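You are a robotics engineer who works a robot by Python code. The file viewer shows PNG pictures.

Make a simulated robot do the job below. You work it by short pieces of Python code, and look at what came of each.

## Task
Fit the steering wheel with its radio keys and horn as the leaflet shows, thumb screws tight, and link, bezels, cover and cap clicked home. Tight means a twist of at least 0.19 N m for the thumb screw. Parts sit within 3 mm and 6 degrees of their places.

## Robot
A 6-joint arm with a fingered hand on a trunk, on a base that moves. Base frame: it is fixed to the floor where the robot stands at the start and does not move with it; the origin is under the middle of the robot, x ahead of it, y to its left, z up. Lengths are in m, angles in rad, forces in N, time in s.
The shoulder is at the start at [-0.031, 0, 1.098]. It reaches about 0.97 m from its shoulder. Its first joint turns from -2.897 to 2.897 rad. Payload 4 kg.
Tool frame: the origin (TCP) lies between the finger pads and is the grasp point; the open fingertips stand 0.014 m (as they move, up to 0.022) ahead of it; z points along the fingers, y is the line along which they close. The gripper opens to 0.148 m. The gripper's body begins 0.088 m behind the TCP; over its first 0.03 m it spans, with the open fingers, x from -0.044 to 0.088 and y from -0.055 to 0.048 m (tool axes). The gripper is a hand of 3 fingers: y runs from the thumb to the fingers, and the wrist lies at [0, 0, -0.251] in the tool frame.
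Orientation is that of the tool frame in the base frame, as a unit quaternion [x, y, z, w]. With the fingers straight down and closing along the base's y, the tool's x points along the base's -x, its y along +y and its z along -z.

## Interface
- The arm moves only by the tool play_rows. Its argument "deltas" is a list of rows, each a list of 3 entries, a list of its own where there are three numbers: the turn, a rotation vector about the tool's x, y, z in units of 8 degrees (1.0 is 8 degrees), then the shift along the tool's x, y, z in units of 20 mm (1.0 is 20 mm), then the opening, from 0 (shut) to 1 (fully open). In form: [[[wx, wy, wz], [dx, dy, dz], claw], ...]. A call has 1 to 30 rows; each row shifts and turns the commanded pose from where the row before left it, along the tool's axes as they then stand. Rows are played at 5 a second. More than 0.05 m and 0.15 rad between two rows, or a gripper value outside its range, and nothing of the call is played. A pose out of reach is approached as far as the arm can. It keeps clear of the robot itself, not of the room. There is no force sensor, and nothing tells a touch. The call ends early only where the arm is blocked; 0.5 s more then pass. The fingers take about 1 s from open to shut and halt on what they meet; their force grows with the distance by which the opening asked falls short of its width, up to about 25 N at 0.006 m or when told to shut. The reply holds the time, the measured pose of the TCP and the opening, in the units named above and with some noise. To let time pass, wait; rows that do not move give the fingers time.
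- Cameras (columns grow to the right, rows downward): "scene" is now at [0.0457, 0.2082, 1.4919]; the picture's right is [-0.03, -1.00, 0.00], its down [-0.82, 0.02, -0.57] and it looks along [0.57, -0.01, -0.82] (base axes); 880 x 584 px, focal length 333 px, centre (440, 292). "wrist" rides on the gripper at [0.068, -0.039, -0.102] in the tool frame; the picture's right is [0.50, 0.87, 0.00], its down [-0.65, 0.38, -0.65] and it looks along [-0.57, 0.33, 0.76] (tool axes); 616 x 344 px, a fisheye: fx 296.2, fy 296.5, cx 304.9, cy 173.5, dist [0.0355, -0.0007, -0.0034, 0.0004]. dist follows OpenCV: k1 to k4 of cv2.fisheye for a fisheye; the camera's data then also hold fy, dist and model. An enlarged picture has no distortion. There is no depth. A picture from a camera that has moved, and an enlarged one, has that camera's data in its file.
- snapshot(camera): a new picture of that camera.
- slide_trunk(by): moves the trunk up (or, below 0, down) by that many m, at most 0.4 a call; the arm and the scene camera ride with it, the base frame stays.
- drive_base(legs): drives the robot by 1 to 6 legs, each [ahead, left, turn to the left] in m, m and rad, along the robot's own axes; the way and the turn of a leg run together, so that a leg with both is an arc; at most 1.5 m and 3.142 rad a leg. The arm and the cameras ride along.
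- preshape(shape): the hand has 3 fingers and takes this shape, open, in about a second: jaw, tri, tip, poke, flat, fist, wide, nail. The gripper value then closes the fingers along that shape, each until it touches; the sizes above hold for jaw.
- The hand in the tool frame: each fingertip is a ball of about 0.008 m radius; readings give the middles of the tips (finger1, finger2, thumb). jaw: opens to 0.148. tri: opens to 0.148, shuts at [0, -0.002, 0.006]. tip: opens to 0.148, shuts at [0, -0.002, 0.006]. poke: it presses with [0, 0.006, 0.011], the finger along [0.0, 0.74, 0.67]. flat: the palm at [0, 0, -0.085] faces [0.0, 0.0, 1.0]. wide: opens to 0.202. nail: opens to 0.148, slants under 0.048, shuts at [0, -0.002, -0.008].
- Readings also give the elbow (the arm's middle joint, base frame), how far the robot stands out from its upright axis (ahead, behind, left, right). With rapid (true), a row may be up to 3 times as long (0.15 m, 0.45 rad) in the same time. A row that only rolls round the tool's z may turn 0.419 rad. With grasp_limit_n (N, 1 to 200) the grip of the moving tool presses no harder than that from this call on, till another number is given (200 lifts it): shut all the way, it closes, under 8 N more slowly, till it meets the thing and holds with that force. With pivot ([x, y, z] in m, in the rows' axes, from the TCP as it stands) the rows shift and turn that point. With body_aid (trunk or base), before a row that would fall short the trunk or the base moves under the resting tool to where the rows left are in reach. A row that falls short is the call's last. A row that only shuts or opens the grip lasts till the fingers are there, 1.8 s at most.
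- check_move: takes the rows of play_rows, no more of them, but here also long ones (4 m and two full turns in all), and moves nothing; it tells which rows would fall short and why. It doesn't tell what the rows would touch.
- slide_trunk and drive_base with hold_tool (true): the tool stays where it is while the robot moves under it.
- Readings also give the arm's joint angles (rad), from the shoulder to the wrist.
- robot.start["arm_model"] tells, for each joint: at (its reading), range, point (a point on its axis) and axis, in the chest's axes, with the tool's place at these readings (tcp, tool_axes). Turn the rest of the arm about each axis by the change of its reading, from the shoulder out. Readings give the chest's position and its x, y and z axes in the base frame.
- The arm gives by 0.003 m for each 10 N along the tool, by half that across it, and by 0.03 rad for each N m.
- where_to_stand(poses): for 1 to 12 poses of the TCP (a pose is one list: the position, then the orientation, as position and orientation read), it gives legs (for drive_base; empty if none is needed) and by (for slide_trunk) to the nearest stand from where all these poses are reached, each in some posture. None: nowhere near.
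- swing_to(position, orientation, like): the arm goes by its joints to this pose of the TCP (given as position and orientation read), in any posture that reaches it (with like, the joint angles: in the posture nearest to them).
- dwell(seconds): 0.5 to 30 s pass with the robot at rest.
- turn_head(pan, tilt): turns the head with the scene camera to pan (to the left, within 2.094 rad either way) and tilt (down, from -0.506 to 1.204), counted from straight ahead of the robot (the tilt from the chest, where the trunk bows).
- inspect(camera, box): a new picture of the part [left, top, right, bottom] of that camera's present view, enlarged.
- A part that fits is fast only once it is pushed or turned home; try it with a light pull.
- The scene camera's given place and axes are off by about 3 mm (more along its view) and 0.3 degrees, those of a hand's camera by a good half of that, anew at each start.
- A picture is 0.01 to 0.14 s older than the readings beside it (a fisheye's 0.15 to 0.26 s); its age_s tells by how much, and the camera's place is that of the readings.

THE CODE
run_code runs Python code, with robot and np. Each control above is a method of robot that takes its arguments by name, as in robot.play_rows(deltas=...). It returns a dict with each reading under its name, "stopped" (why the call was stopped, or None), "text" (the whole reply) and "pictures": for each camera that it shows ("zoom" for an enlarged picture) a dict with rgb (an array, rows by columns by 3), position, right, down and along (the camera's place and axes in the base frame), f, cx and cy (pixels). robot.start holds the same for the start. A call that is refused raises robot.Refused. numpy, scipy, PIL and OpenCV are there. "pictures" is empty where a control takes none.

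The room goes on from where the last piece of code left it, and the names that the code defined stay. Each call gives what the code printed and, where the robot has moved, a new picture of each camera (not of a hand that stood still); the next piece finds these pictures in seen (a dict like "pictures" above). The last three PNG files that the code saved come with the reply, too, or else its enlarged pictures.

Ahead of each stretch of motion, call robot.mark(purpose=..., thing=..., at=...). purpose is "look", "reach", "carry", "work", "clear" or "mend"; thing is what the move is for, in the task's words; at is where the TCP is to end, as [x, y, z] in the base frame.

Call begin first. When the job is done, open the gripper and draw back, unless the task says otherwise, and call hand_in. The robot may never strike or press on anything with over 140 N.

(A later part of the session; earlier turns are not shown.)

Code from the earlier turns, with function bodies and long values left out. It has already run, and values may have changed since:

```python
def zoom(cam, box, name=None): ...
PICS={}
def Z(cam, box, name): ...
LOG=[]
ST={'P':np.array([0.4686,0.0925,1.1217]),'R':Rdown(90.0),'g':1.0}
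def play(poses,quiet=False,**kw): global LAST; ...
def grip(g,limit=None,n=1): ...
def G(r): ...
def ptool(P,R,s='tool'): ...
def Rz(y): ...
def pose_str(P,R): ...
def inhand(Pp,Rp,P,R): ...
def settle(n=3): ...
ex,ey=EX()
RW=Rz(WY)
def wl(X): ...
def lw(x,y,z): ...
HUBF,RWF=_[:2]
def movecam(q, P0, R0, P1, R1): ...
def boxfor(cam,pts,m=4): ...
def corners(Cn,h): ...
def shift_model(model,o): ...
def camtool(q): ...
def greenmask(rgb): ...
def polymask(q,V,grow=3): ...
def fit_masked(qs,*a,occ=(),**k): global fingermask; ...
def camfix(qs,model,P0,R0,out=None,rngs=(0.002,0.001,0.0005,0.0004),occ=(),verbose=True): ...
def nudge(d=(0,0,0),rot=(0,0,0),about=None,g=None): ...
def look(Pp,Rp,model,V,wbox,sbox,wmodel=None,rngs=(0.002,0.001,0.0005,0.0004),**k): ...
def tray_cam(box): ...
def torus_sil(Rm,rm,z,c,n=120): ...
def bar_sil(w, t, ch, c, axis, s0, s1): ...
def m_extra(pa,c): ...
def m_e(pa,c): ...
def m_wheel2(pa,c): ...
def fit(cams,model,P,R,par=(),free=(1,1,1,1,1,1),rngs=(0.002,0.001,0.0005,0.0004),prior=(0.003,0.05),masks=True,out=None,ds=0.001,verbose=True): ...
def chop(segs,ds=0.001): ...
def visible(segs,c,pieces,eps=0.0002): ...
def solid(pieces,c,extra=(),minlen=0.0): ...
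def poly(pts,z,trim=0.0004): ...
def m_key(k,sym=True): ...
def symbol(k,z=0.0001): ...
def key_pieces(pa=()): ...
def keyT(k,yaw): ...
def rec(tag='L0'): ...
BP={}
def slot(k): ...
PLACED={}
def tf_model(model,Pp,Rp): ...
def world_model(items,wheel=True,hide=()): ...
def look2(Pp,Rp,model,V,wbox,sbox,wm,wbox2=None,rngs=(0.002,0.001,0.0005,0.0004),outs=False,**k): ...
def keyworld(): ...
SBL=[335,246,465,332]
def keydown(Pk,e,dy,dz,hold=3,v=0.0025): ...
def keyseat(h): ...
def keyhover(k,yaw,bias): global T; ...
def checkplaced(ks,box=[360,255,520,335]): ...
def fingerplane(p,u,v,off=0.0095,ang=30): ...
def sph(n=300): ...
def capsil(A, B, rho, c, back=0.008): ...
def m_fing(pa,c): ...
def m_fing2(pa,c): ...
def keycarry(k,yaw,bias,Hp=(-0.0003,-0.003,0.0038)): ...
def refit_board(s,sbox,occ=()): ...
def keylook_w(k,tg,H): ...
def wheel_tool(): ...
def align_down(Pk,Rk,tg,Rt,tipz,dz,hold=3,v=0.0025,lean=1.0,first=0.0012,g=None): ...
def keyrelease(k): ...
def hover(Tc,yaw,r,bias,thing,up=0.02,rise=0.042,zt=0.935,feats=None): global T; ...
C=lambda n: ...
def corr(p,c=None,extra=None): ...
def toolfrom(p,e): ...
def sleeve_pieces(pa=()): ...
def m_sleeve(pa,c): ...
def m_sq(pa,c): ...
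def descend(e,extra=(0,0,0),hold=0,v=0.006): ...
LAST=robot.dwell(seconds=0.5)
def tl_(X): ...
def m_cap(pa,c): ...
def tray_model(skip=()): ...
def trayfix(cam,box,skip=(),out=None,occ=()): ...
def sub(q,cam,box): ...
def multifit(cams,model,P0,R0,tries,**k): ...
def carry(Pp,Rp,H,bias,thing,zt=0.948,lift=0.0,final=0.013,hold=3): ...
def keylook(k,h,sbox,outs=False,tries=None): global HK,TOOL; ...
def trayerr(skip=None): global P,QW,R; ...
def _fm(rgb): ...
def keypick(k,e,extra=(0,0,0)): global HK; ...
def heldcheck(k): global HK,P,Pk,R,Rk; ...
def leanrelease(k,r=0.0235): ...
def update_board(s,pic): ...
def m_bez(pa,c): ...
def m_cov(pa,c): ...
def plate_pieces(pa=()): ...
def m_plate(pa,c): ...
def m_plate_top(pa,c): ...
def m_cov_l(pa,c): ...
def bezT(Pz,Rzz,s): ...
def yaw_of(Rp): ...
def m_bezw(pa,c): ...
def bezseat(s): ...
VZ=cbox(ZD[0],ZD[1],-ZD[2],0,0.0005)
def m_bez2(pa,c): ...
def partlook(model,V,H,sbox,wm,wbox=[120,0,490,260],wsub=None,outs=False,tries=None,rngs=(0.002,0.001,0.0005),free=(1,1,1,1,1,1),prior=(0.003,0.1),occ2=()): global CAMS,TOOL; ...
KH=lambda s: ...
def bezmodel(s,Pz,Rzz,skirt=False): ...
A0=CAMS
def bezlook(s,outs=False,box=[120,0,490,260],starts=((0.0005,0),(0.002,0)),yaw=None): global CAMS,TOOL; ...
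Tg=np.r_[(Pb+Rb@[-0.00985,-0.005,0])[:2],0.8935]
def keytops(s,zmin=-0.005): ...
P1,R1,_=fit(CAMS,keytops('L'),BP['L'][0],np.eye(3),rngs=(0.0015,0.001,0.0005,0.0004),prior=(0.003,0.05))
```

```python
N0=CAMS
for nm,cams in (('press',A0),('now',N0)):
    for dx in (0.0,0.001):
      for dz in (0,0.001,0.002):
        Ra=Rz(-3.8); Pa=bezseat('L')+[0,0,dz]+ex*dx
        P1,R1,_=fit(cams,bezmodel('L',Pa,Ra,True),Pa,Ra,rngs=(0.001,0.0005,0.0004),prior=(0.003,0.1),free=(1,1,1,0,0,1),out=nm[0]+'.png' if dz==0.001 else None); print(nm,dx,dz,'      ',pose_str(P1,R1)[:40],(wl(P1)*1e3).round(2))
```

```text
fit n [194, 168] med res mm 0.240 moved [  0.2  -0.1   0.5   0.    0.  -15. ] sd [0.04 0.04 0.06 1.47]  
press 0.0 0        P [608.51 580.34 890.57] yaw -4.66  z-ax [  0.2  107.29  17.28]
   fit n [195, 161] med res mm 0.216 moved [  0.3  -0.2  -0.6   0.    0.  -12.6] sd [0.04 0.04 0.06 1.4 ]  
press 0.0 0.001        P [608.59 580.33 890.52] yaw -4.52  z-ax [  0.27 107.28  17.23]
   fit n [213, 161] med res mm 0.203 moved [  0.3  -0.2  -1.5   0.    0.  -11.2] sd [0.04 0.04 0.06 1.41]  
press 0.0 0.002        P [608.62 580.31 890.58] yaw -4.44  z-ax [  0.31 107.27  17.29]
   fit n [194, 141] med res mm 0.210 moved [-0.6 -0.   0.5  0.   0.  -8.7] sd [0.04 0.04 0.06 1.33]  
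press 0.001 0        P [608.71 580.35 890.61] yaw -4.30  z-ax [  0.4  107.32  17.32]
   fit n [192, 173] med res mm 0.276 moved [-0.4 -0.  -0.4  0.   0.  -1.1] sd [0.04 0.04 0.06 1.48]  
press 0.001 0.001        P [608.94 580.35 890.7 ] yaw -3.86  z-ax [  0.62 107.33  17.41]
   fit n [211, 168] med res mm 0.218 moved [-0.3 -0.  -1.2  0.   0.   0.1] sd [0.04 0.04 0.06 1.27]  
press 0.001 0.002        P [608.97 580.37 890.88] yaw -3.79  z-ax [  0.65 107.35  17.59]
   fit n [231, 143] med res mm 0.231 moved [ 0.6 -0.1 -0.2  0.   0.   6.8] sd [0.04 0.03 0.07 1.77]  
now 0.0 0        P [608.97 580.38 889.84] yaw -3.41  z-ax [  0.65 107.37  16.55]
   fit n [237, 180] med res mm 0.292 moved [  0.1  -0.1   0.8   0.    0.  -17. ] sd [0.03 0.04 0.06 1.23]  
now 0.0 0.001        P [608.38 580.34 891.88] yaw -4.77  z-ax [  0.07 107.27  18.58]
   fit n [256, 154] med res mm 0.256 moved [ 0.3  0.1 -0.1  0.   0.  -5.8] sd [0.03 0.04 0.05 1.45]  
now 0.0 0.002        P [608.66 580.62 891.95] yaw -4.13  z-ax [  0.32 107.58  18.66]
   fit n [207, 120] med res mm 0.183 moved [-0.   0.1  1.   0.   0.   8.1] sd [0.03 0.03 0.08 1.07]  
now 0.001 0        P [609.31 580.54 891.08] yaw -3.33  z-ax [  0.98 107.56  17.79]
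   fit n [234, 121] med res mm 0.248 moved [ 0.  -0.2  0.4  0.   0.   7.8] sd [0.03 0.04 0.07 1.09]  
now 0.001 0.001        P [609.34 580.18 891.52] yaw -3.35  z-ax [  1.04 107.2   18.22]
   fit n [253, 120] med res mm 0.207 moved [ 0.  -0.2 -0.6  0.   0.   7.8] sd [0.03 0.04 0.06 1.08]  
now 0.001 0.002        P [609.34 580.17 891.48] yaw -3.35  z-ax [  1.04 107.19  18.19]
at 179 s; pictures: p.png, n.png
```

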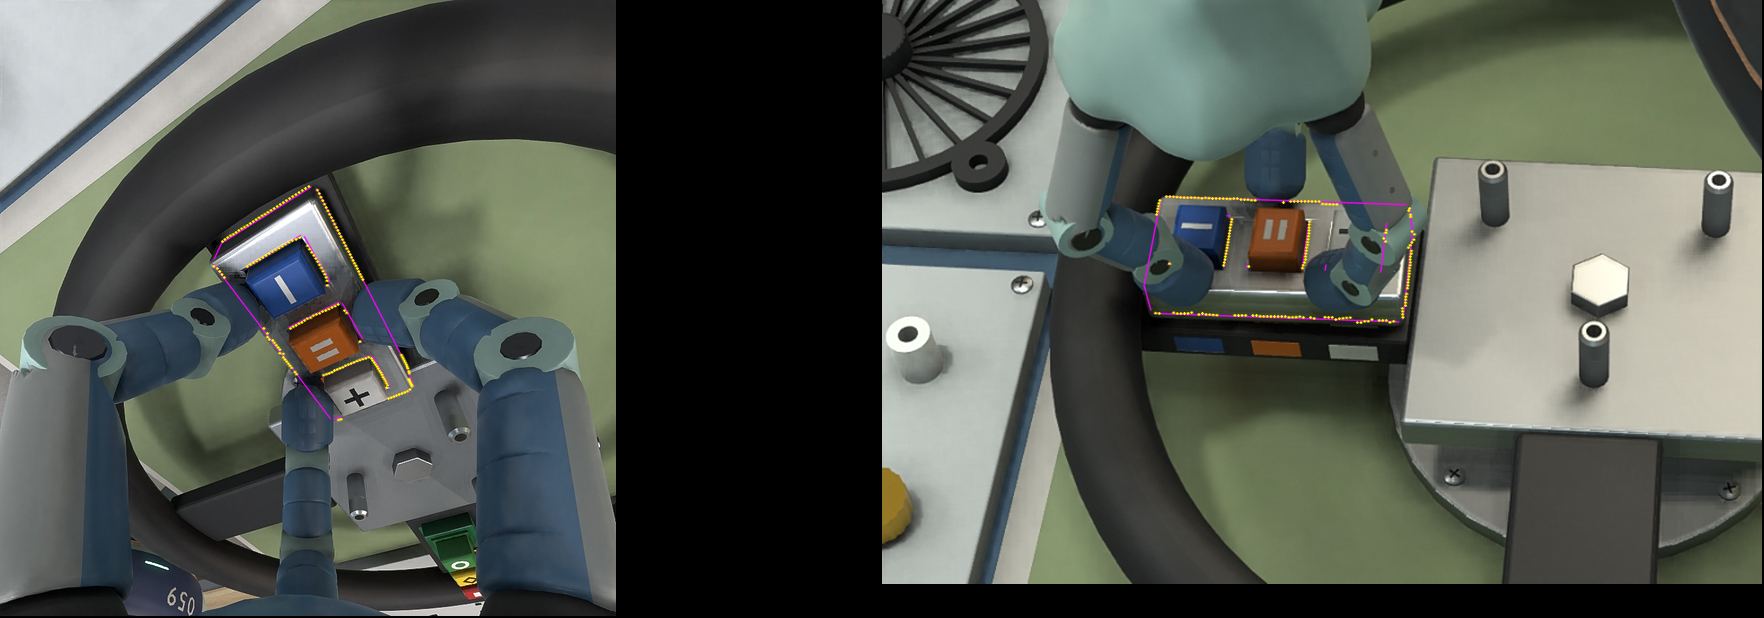

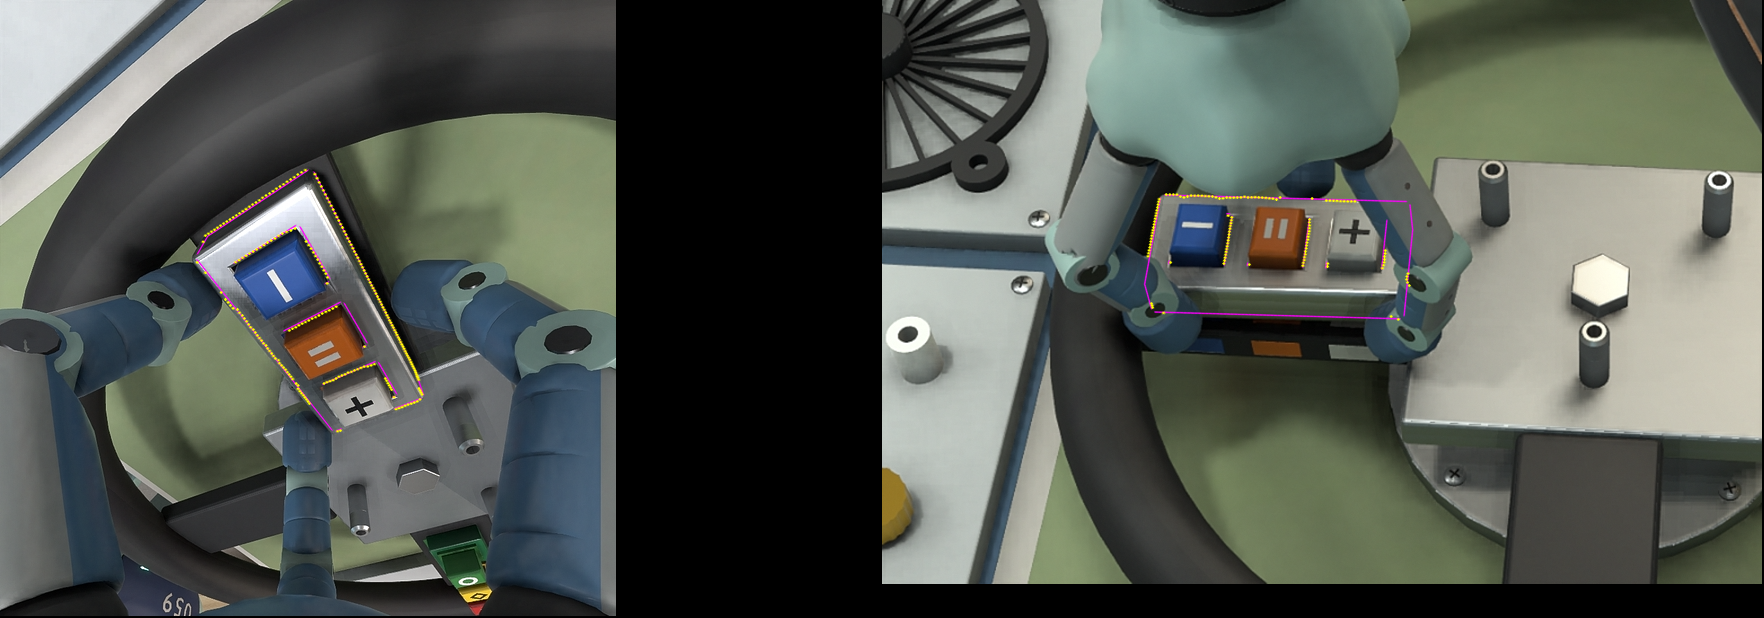

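```python
print((wl(TOOL[0])*1e3).round(2))
grip(G(0.033),limit=6); play(settle(3))
r_=LAST
Pz0=lw(0.0009,0.1073,0.0173); Rz0=Rz(-3.6)
qw,=camfix([corr(zoom('wrist',[120,0,490,260]))],keyworld(),HUBF,RWF,occ=[VZ@Rz0.T+Pz0],rngs=(0.003,0.002,0.001,0.0005,0.0004)); P,R=camtool(qw); ptool(P,R)
HZ=inhand(Pz0,Rz0,P,R); print(HZ[0])
Z('scene',[355,255,425,310],'a'); Z('wrist',[200,0,440,230],'b')
```

```text
[ -8.57 103.1   21.31]
t 179.7 cmd [0.6012 0.5774 0.8945] yaw -63.7 | meas-cmd mm [-0.8 -1.3  0. ] mrad [ 1.  2. -1.] w 0.0509 g 0.338
   tips [[0.0296, 0.0172, 0.006], [-0.0252, 0.0119, 0.0033], [0.0, -0.031, 0.005]] q [-0.529, 0.695, 0.0, 1.389, -0.096, 0.927, 1.693]
t 180.9 cmd [0.6012 0.5774 0.8945] yaw -63.7 | meas-cmd mm [-0.9 -1.3  0. ] mrad [ 1.  2. -1.] w 0.049 g 0.338
   tips [[0.0296, 0.0172, 0.006], [-0.0261, 0.0124, 0.0052], [0.0, -0.031, 0.005]] q [-0.529, 0.695, 0.0, 1.389, -0.096, 0.927, 1.693]
   fit n [526] med res mm 0.137 moved [ 1.3 -0.2 -0.1 -1.1 -4.2 -0.2] sd [0.16 0.07 0.11 0.44 0.54 0.57]  
   tool [599.36 576.83 894.46] yaw -63.64 tilt mrad [2.5 5.4] minus cmd mm [-1.85 -0.58 -0.04] mrad [2.5 5.4 1.1]
[0.0104 0.0013 0.0038]
at 181 s; pictures: scene, wrist, a.png, b.png
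```

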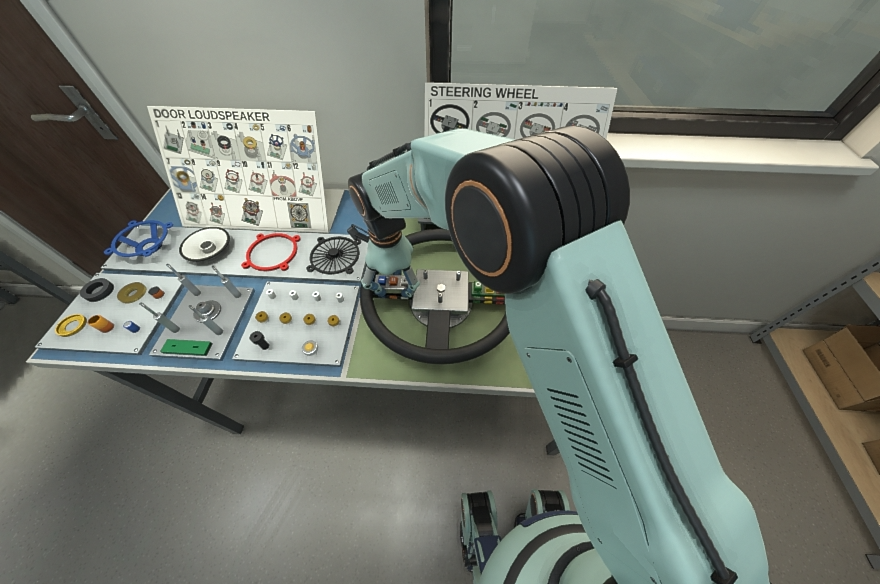

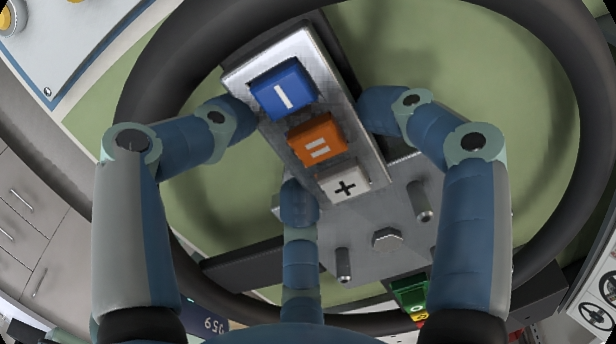

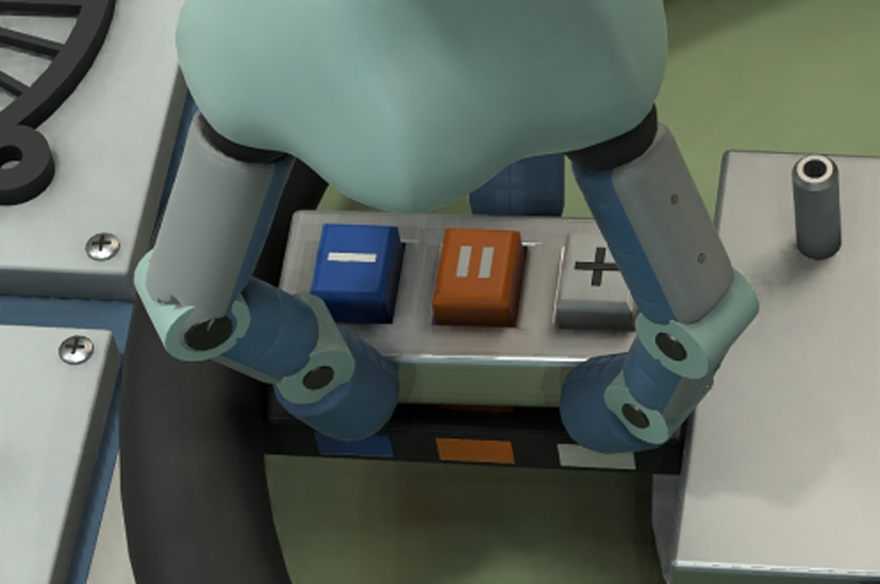

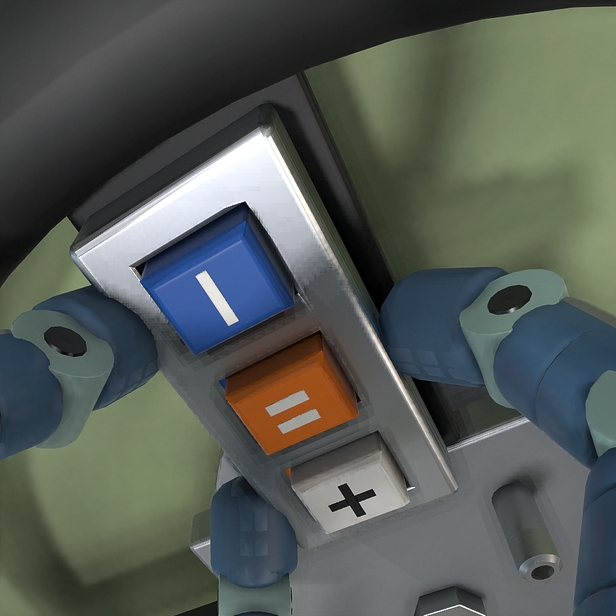

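```python
ps=[nudge((-0.0003*min(1,z/0.004),0,z)) for z in (0.0015,0.004,0.0075,0.0115,0.015,0.017)]
play(ps+[ps[-1]]*3)
Pz,Rzz,HZ=partlook(m_bez2,VZ,HZ,SBL,keyworld(),outs=False)
print((RW.T@(Pz-bezseat('L'))*1e3).round(2))
Z('scene',[355,255,425,310],'a'); Z('wrist',[200,0,440,230],'b')
```

```text
t 182.8 cmd [0.6009 0.5774 0.9115] yaw -63.7 | meas-cmd mm [-0.4 -0.4 -1.7] mrad [ 1.  2. -1.] w 0.0499 g 0.338
   tips [[0.0302, 0.0183, 0.0068], [-0.028, 0.014, 0.0063], [-0.0002, -0.032, 0.0055]] q [-0.531, 0.67, 0.0, 1.384, -0.094, 0.956, 1.693]
   fit n [681] med res mm 0.137 moved [-0.4  0.3 -0.6 -2.3 -4.4 -1.2] sd [0.16 0.07 0.11 0.4  0.45 0.54]  
   tool [598.79 576.67 910.8 ] yaw -63.66 tilt mrad [2.3 6. ] minus cmd mm [-2.12 -0.76 -0.7 ] mrad [2.3 6.  0.7]
   fit n [179] med res mm 0.103 moved [ 0.1  0.3  0.   0.  -0.1  0.3] sd [0.27 0.29 0.27 0.41 0.4  0.4 ]  
   fit n [383, 254] med res mm 0.189 moved [ -0.9  -0.3   0.6   5.1 -23.9 -10.3] sd [0.03 0.02 0.04 1.48 3.05 1.02]  
   part P [607.74 579.78 907.5 ] yaw -4.21  z-axis lean (along ex,ey) deg [-1.3  -0.39] wheel frame [ -0.53 106.66  34.21] in hand [9.42 1.2  3.26]
[-0.52 -0.74 17.43]
at 183 s; pictures: scene, wrist, c.png, a.png, b.png
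```

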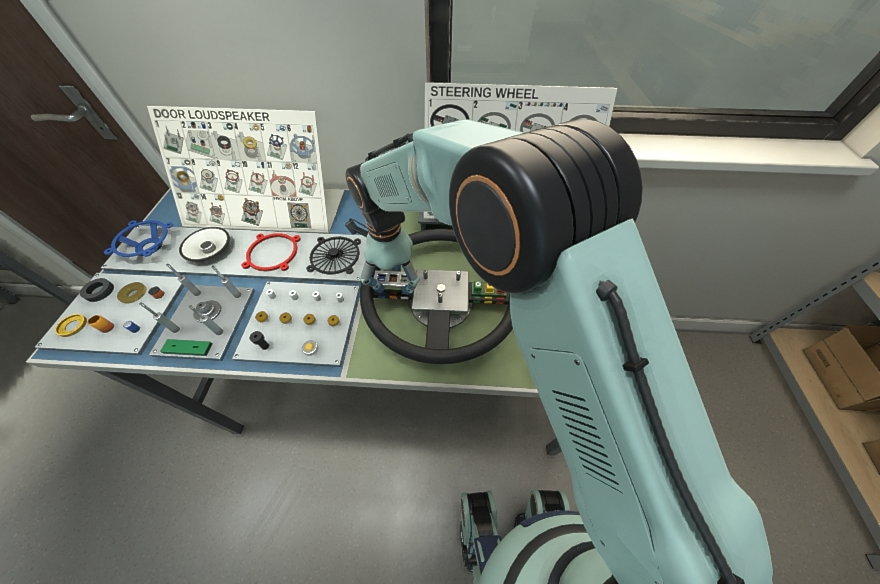

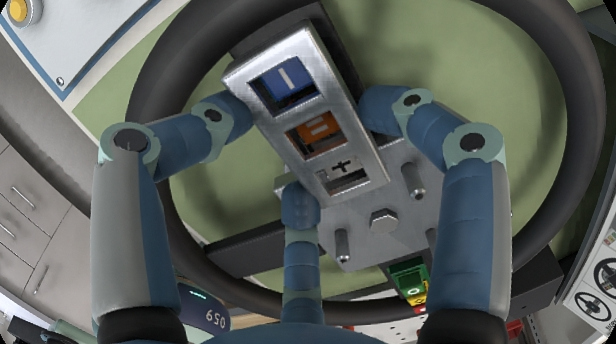

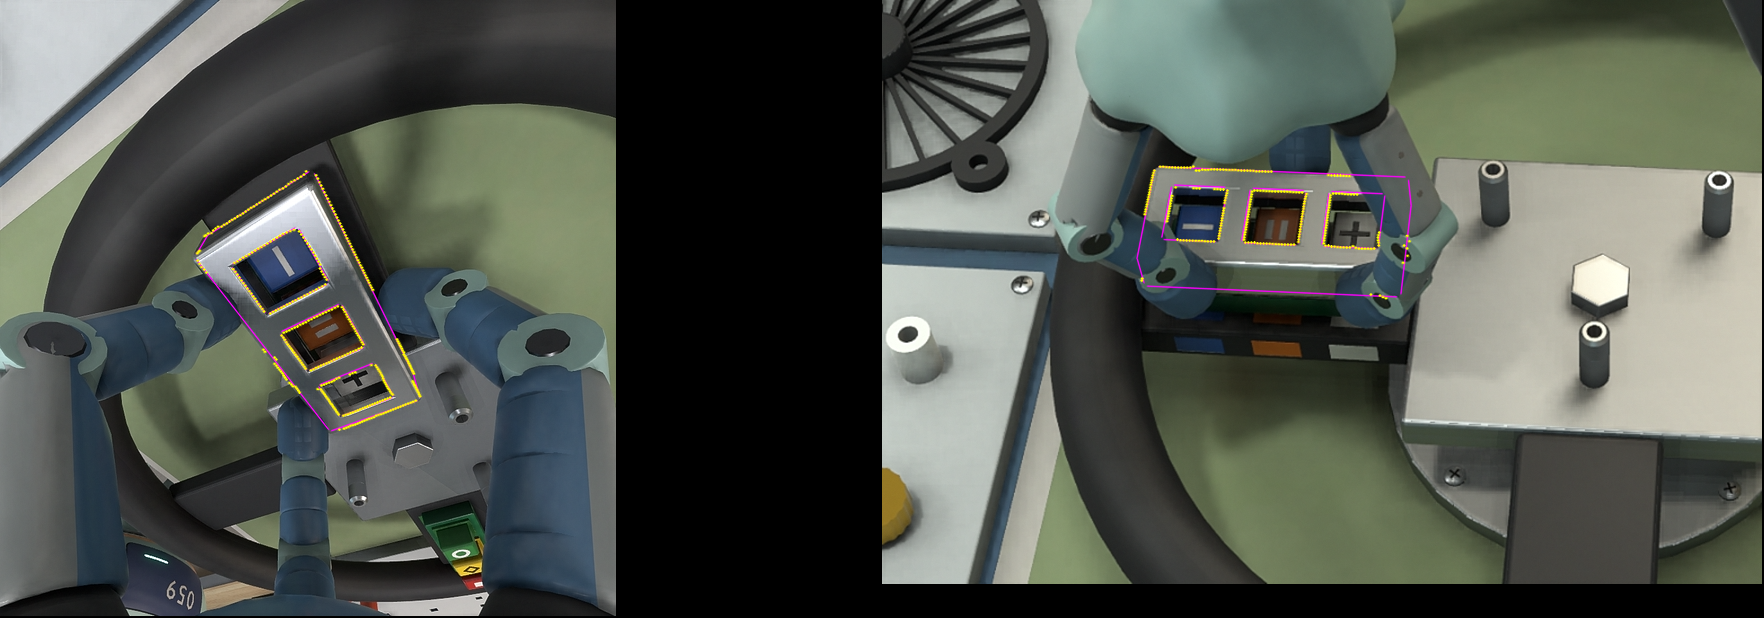

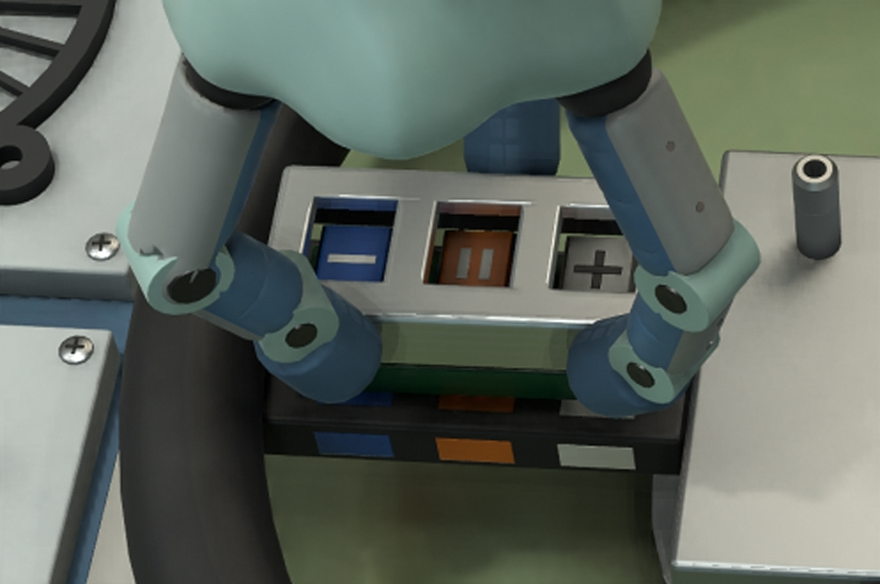

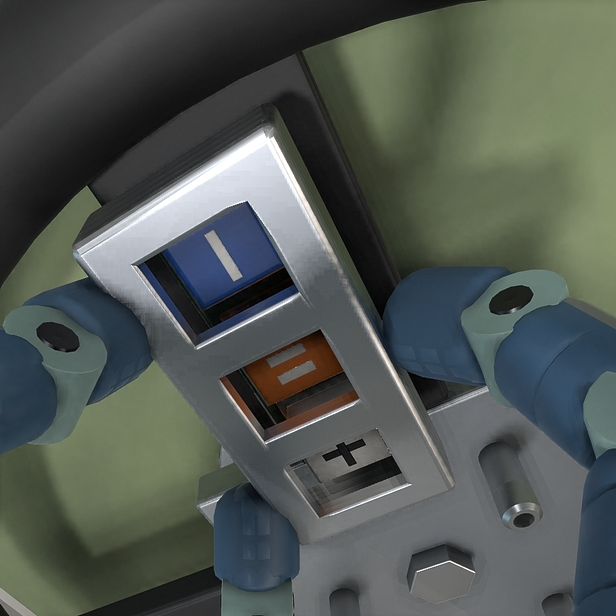

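```python
robot.mark(purpose='carry',thing='left bezel',at=(ST['P']-[0,0,0.017]).tolist())
tg=lw(0.0002,0.1072,0.0172)
align_down(Pz,Rzz,tg,Rz(-4.3),-0.005,0.012,lean=0.3,first=0.001,v=0.002)
z_=wl(Pz)[2]
Pz,Rzz,HZ=partlook(m_bez2,VZ,HZ,SBL,keyworld(),outs=False)
print((RW.T@(Pz-tg)*1e3).round(2))
Z('scene',[355,255,425,310],'a'); Z('wrist',[200,0,440,230],'b')
```

```text
t 185.1 cmd [0.6016 0.5779 0.8996] yaw -63.8 | meas-cmd mm [-0.6 -0.1 -0.5] mrad [ 3. -5.  0.] w 0.0485 g 0.338
   tips [[0.0302, 0.0183, 0.0068], [-0.028, 0.014, 0.0063], [-0.0002, -0.032, 0.0055]] q [-0.529, 0.688, 0.0, 1.386, -0.094, 0.937, 1.691]
   fit n [606] med res mm 0.126 moved [ 0.9  0.9 -0.3 -2.2 -3.1 -1.4] sd [0.16 0.07 0.1  0.4  0.48 0.53]  
   tool [599.84 576.77 900.07] yaw -63.66 tilt mrad [3.2 6.1] minus cmd mm [-1.78 -1.14  0.52] mrad [ 4.6 -0.9  2.2]
   fit n [161] med res mm 0.075 moved [ 0.1  0.3  0.   0.4 -0.2 -0.1] sd [0.27 0.29 0.27 0.41 0.39 0.41]  
   fit n [352, 274] med res mm 0.202 moved [ -0.1   0.   -0.1  31.1  15.4 -10.3] sd [0.02 0.03 0.04 1.48 3.02 1.02]  
   part P [608.69 579.9  896.63] yaw -4.84  z-axis lean (along ex,ey) deg [-0.28 -2.13] wheel frame [  0.41 106.87  23.34] in hand [9.33 1.14 3.39]
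[ 0.21 -0.33  6.14]
at 185 s; pictures: scene, wrist, c.png, a.png, b.png
```

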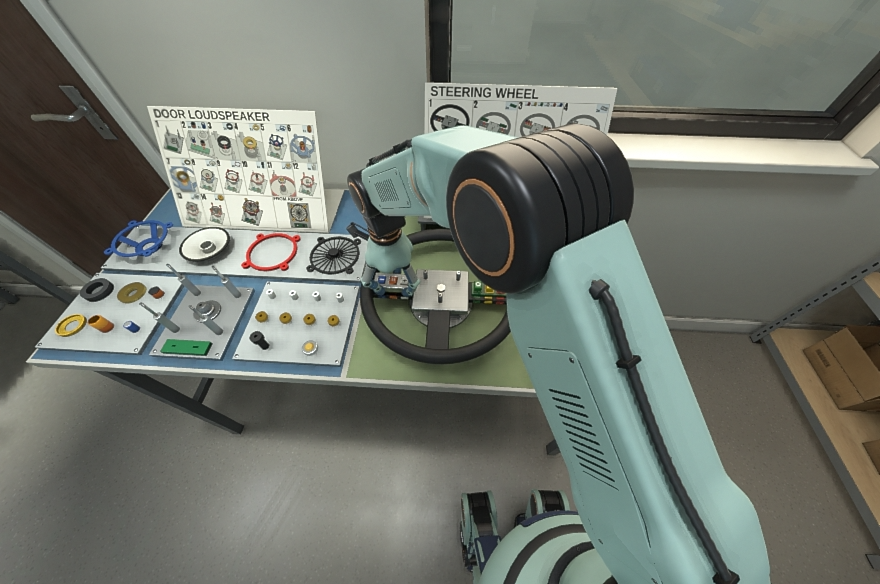

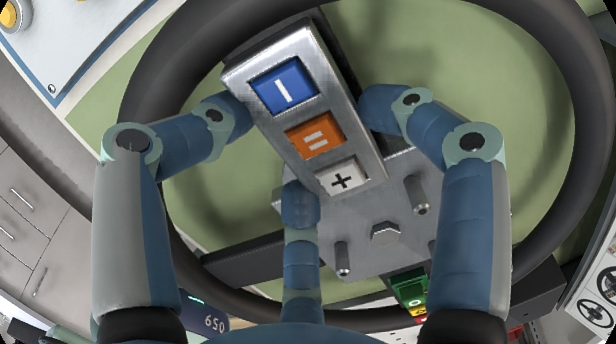

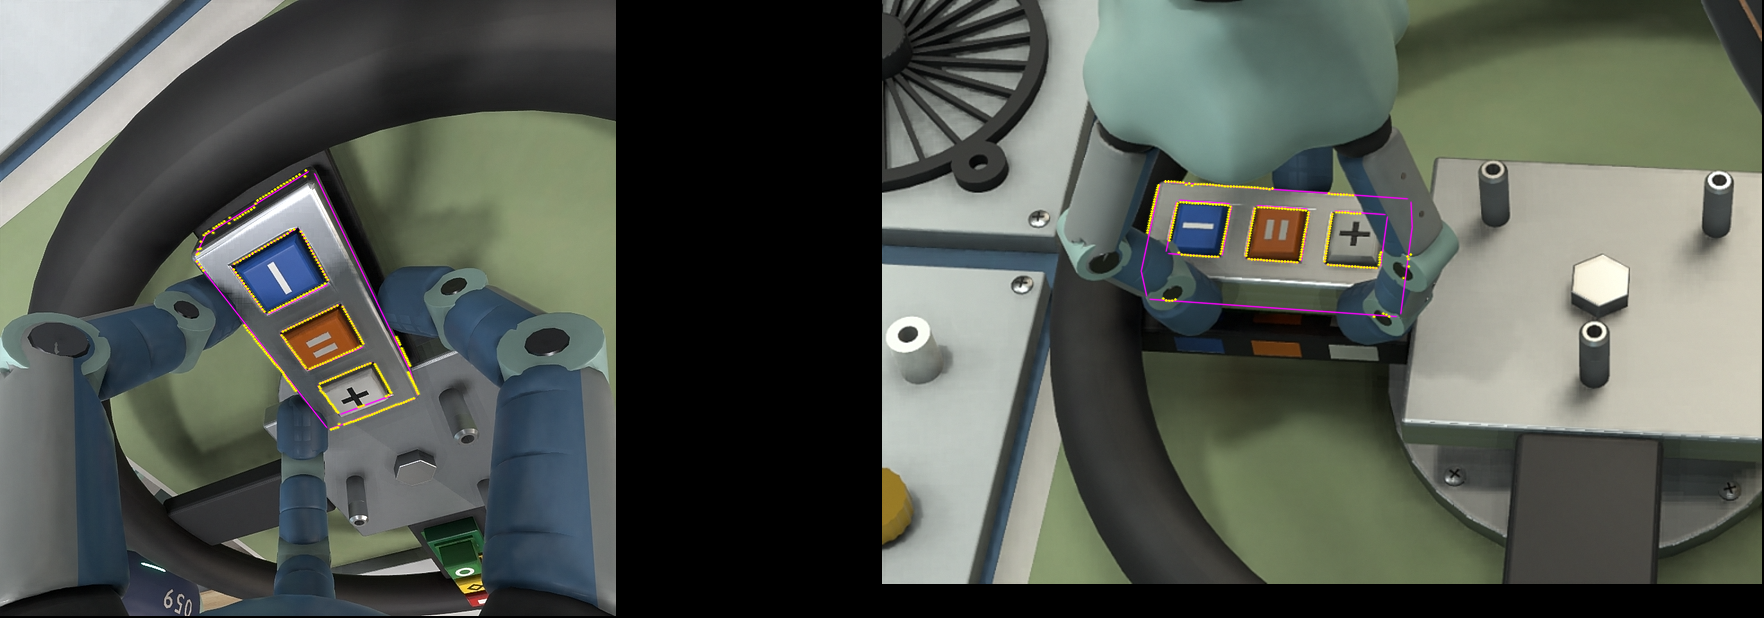

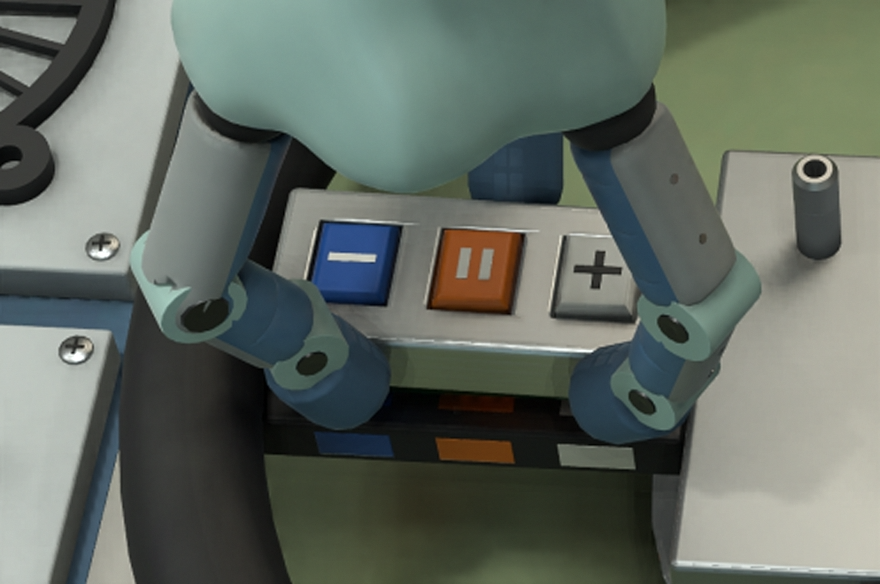

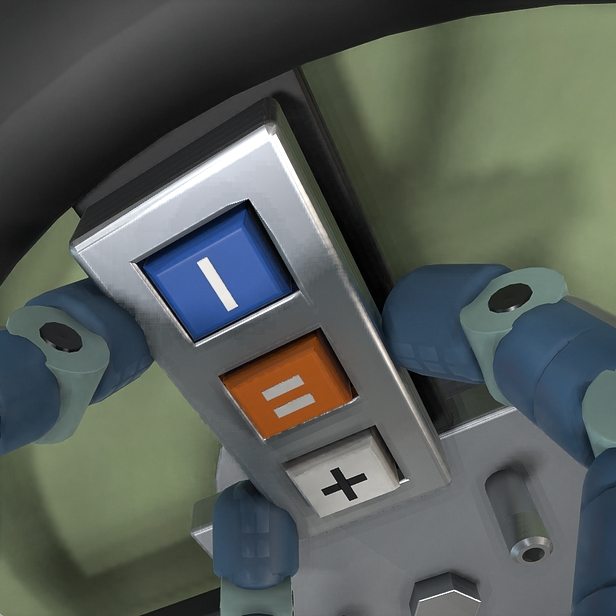

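```python
ps=[nudge((0,-0.0008,0.0002)),nudge((0,-0.0009,-0.0006)),nudge((0,-0.0009,-0.0015))]
play(ps+[ps[-1]]*3)
Pz,Rzz,HZ=partlook(m_bez2,VZ,HZ,SBL,keyworld(),outs=False)
print((RW.T@(Pz-tg)*1e3).round(2))
Z('scene',[355,255,425,310],'a'); Z('wrist',[200,0,440,230],'b')
```

```text
t 186.4 cmd [0.6015 0.577  0.8981] yaw -63.8 | meas-cmd mm [ 0.8  0.1 -0.7] mrad [ 3. -5.  0.] w 0.05 g 0.338
   tips [[0.0305, 0.0166, 0.0058], [-0.0274, 0.0157, 0.0056], [0.0001, -0.0332, 0.0071]] q [-0.527, 0.689, 0.0, 1.388, -0.096, 0.934, 1.691]
   fit n [599] med res mm 0.128 moved [ 0.9 -0.9  0.4 -2.4 -3.9 -0. ] sd [0.16 0.07 0.11 0.41 0.51 0.54]  
   tool [599.69 575.88 898.11] yaw -63.63 tilt mrad [2.4 6.1] minus cmd mm [-1.85 -1.14  0.06] mrad [ 3.9 -0.9  2.7]
   fit n [168] med res mm 0.111 moved [ 0.   0.3  0.1  0.1 -0.2  0.3] sd [0.27 0.29 0.27 0.42 0.4  0.42]  
   fit n [351, 273] med res mm 0.221 moved [ -0.1   0.2   0.7 -14.8  -9.2  -1. ] sd [0.03 0.03 0.04 1.73 3.21 1.12]  
   part P [608.39 579.17 895.34] yaw -4.85  z-axis lean (along ex,ey) deg [-0.88 -1.29] wheel frame [  0.18 106.11  22.05] in hand [9.27 0.92 2.73]
[-0.02 -1.09  4.85]
at 186 s; pictures: scene, wrist, c.png, a.png, b.png
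```

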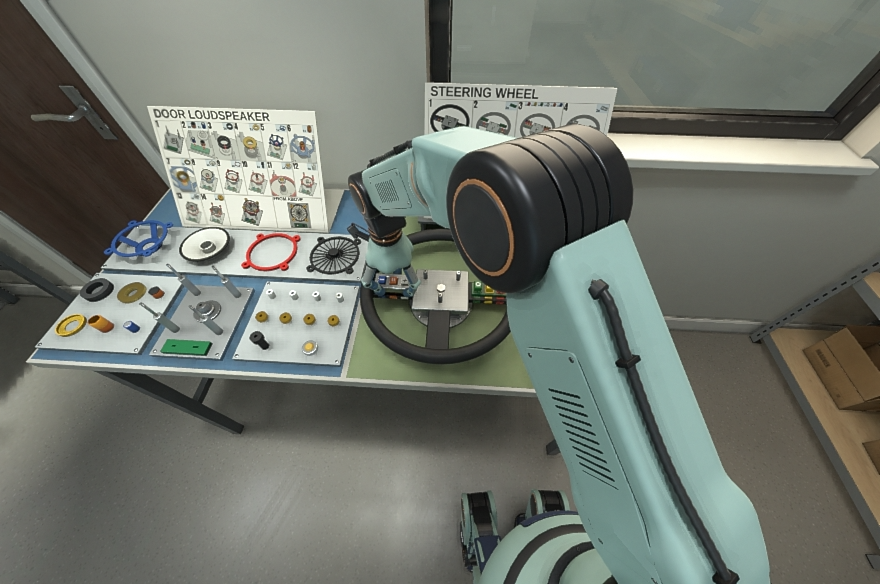

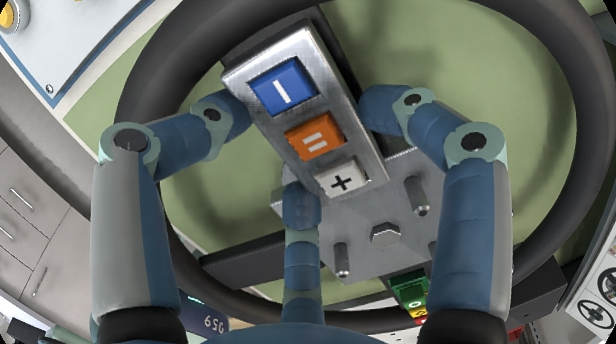

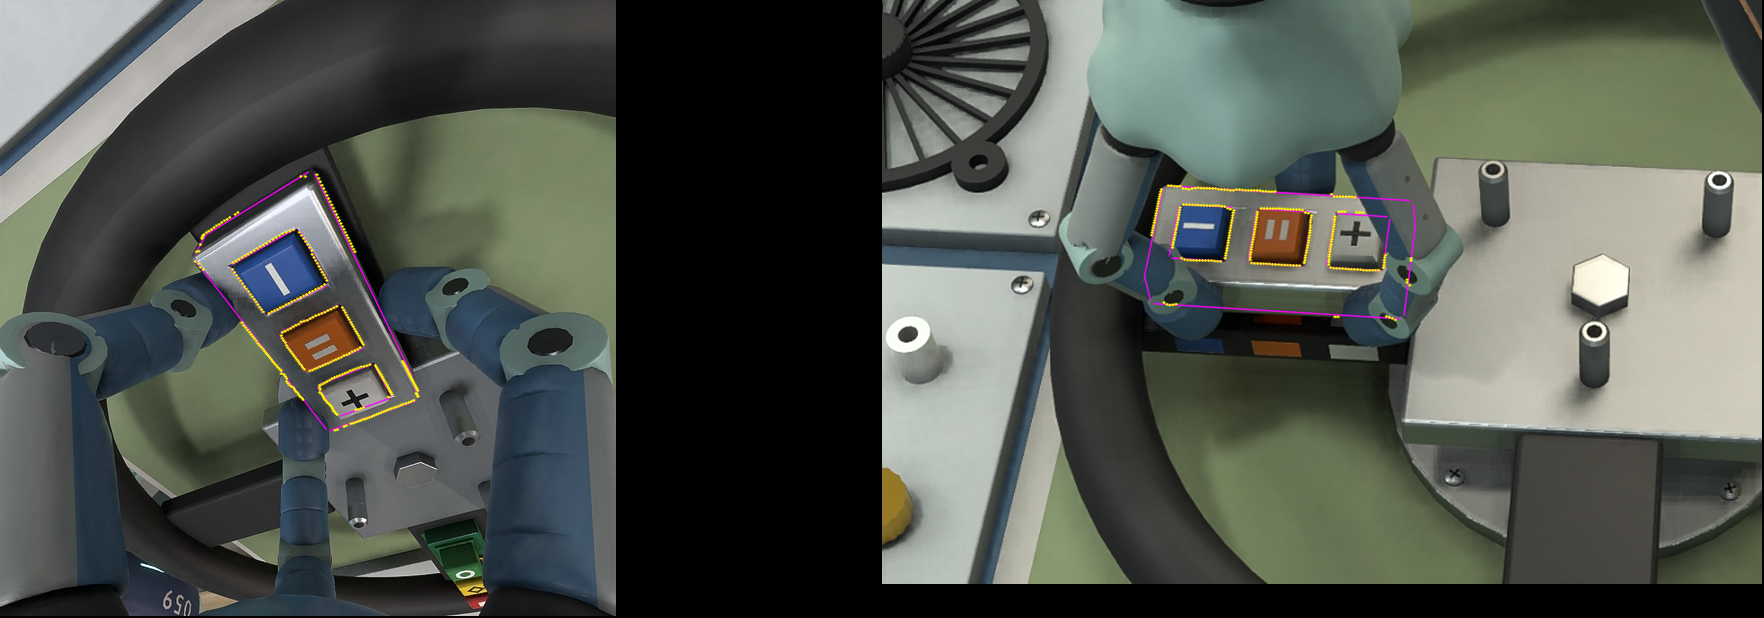

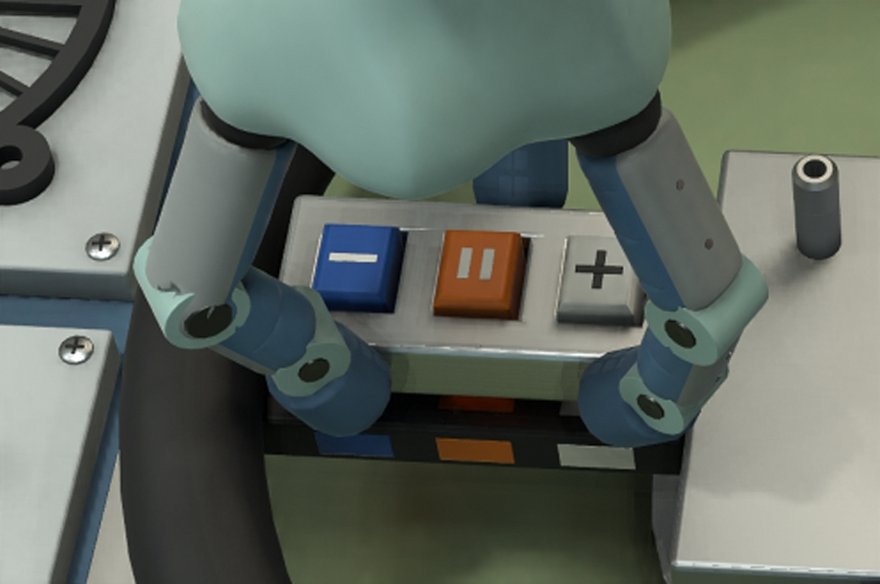

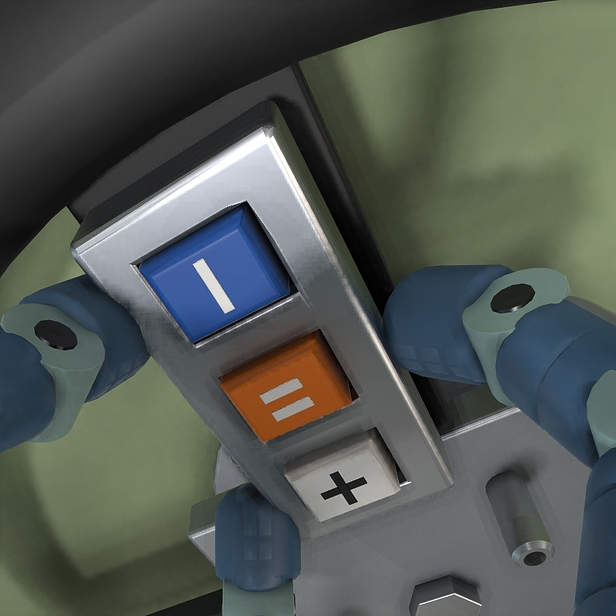

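```python
ps=[nudge((0,0,-0.0012)),nudge((0,0.0001,-0.0024)),nudge((0,0.0003,-0.0032))]
play(ps+[ps[-1]]*3)
Pz,Rzz,HZ=partlook(m_bez2,VZ,HZ,SBL,keyworld(),outs=False)
print((RW.T@(Pz-tg)*1e3).round(2))
Z('scene',[355,255,425,310],'a'); Z('wrist',[200,0,440,230],'b')
```

```text
t 187.7 cmd [0.6016 0.5773 0.8949] yaw -63.8 | meas-cmd mm [-0.2 -1.  -0.2] mrad [ 3. -5.  0.] w 0.0498 g 0.338
   tips [[0.0305, 0.0166, 0.0058], [-0.028, 0.0136, 0.0061], [0.0001, -0.0332, 0.0071]] q [-0.527, 0.695, 0.0, 1.389, -0.096, 0.929, 1.691]
   fit n [545] med res mm 0.140 moved [ 0.5 -0.7  0.3 -1.9 -4.9 -1. ] sd [0.16 0.07 0.11 0.43 0.53 0.58]  
   tool [599.58 576.11 894.9 ] yaw -63.62 tilt mrad [2.3 4.9] minus cmd mm [-1.99 -1.2   0.05] mrad [ 3.7 -2.1  2.9]
   fit n [135] med res mm 0.073 moved [ 0.1  0.3  0.   0.3 -0.2 -0.1] sd [0.27 0.29 0.27 0.42 0.39 0.41]  
   fit n [339, 235] med res mm 0.215 moved [  0.6   0.4  -0.6 -15.7 -10.7   9.6] sd [0.03 0.03 0.05 1.7  2.76 1.  ]  
   part P [608.88 579.82 891.56] yaw -4.27  z-axis lean (along ex,ey) deg [-1.62 -0.46] wheel frame [  0.61 106.8   18.27] in hand [9.99 0.82 3.3 ]
[ 0.41 -0.4   1.07]
at 188 s; pictures: scene, wrist, c.png, a.png, b.png
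```

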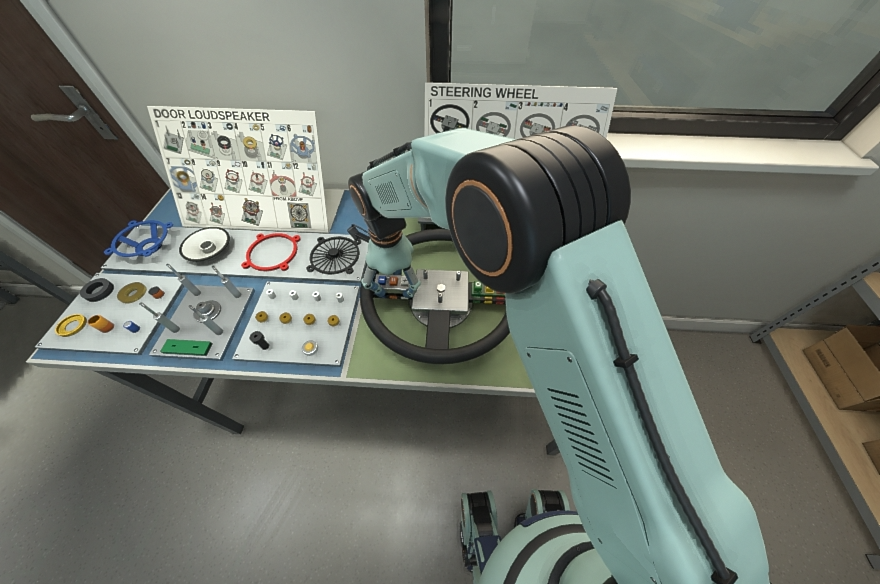

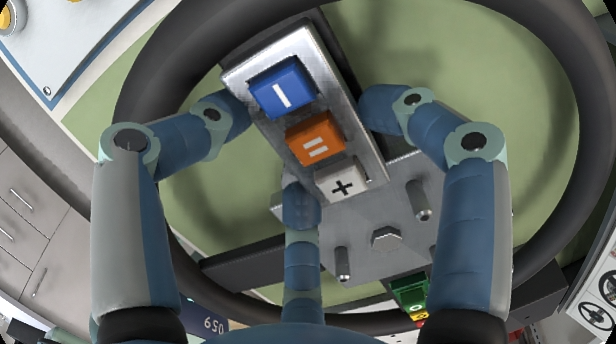

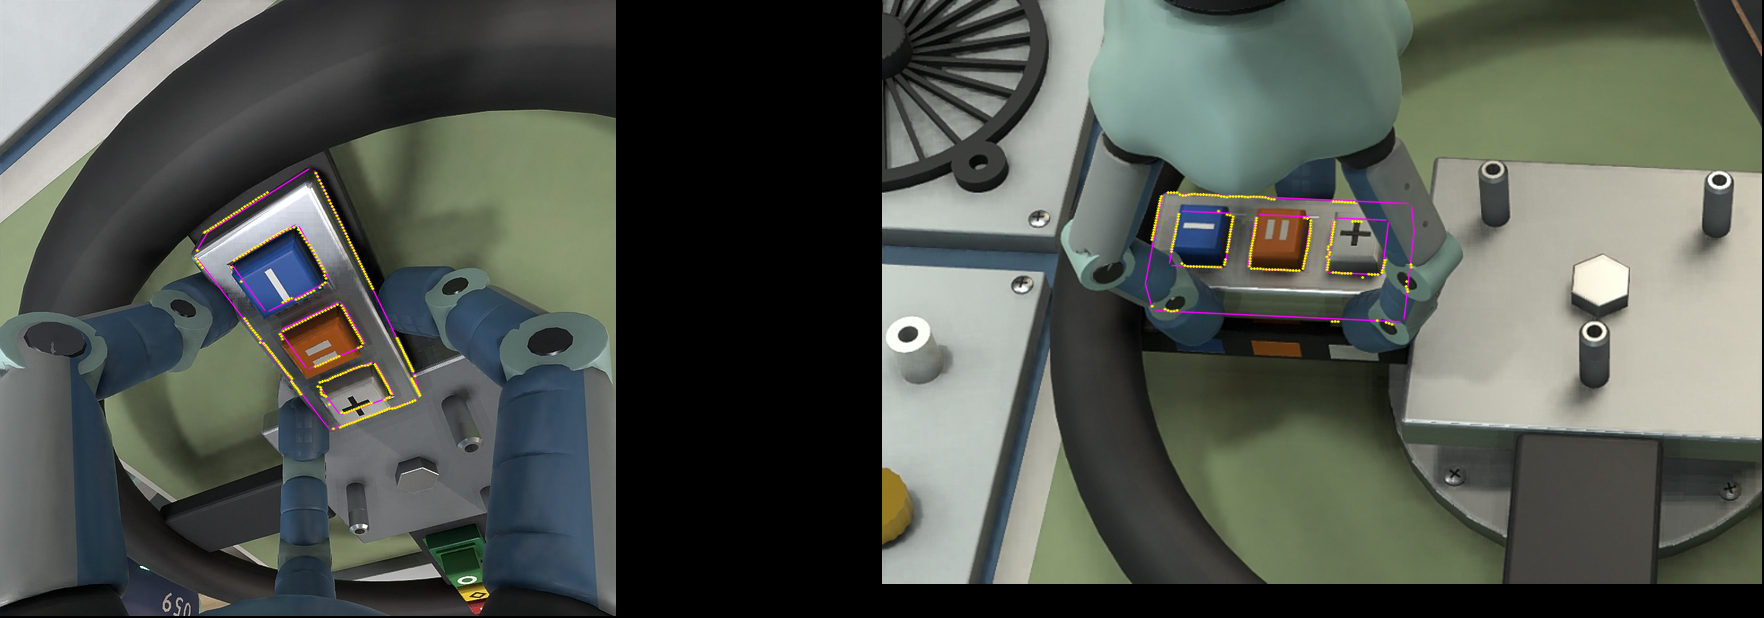

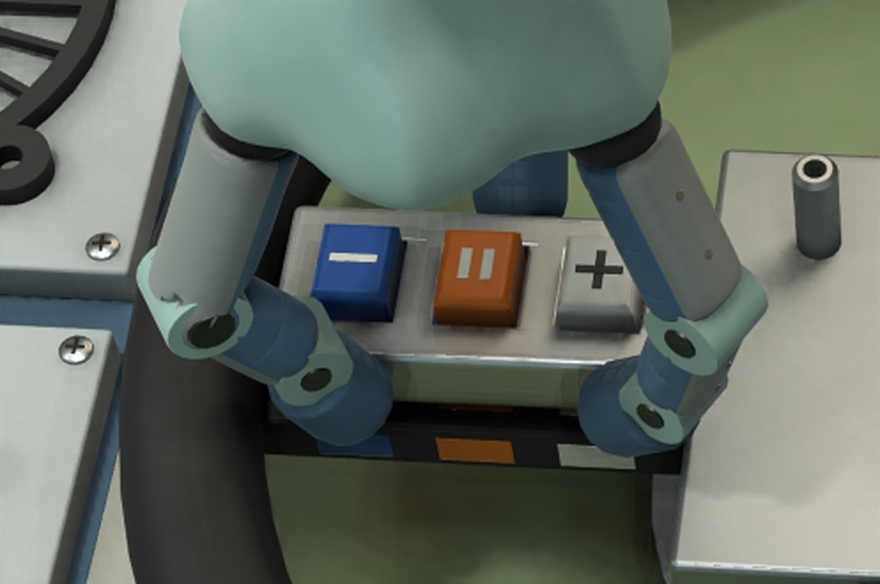

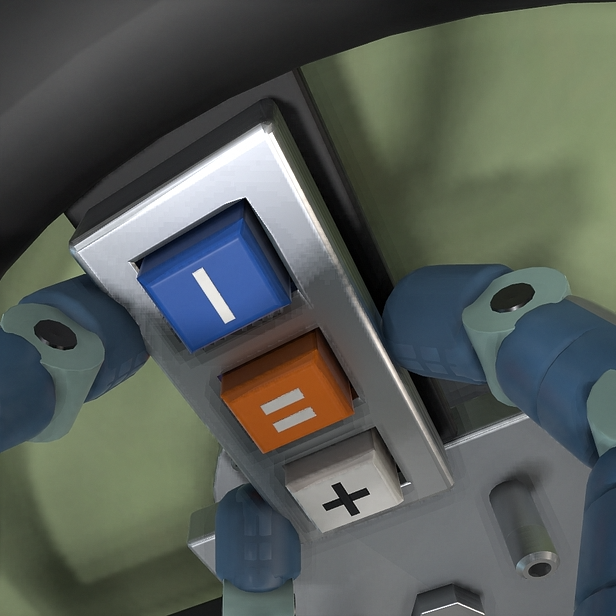

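```python
robot.mark(purpose='work',thing='left bezel',at=(ST['P']-[0,0,0.002]).tolist())
W0=zoom('wrist',[200,0,440,230]); S0=PICS['a']
ps=[nudge((0,0.0002,-0.0015)),nudge((0,0.0003,-0.003)),nudge((0,0.0003,-0.0045))]
play(ps+[ps[-1]]*3)
res=bezlook('L',starts=((0.0005,0),(0.002,0)))
Z('scene',[355,255,425,310],'a'); Z('wrist',[200,0,440,230],'b')
```

```text
t 189.0 cmd [0.6016 0.5776 0.8904] yaw -63.8 | meas-cmd mm [-0.5 -1.   0. ] mrad [ 3. -5.  0.] w 0.0496 g 0.338
   tips [[0.0297, 0.0178, 0.0056], [-0.028, 0.0152, 0.0062], [0.0001, -0.0332, 0.0071]] q [-0.527, 0.7, 0.0, 1.389, -0.096, 0.922, 1.693]
   fit n [497] med res mm 0.127 moved [ 0.1 -0.4  0.  -1.  -2.8 -1.3] sd [0.16 0.07 0.11 0.42 0.52 0.6 ]  
   tool [599.61 576.79 891.31] yaw -63.64 tilt mrad [2.7 5.2] minus cmd mm [-1.99 -0.82  0.96] mrad [ 4.2 -1.8  2.6]
   fit n [131] med res mm 0.067 moved [ 0.   0.2  0.   0.3 -0.2 -0.1] sd [0.27 0.29 0.27 0.42 0.4  0.41]  
   fit n [226, 163] med res mm 0.195 moved [ 0.  -0.2  0.  30.3 90.3 -9. ] sd [0.04 0.04 0.07 2.76 3.41 1.15]  
       P [608.36 580.33 890.57] yaw -4.16  z-axis lean (along ex,ey) deg [ 5.29 -1.31] [  0.05 107.26  17.28]
   fit n [200, 149] med res mm 0.172 moved [ -0.   -0.1  -1.   35.7  46.7 -21.1] sd [0.03 0.03 0.08 3.05 4.15 1.27]  
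       P [608.32 580.39 891.07] yaw -4.87  z-axis lean (along ex,ey) deg [ 2.82 -1.84] [  0.   107.32  17.78]
at 189 s; pictures: scene, wrist, c.png, a.png, b.png
```

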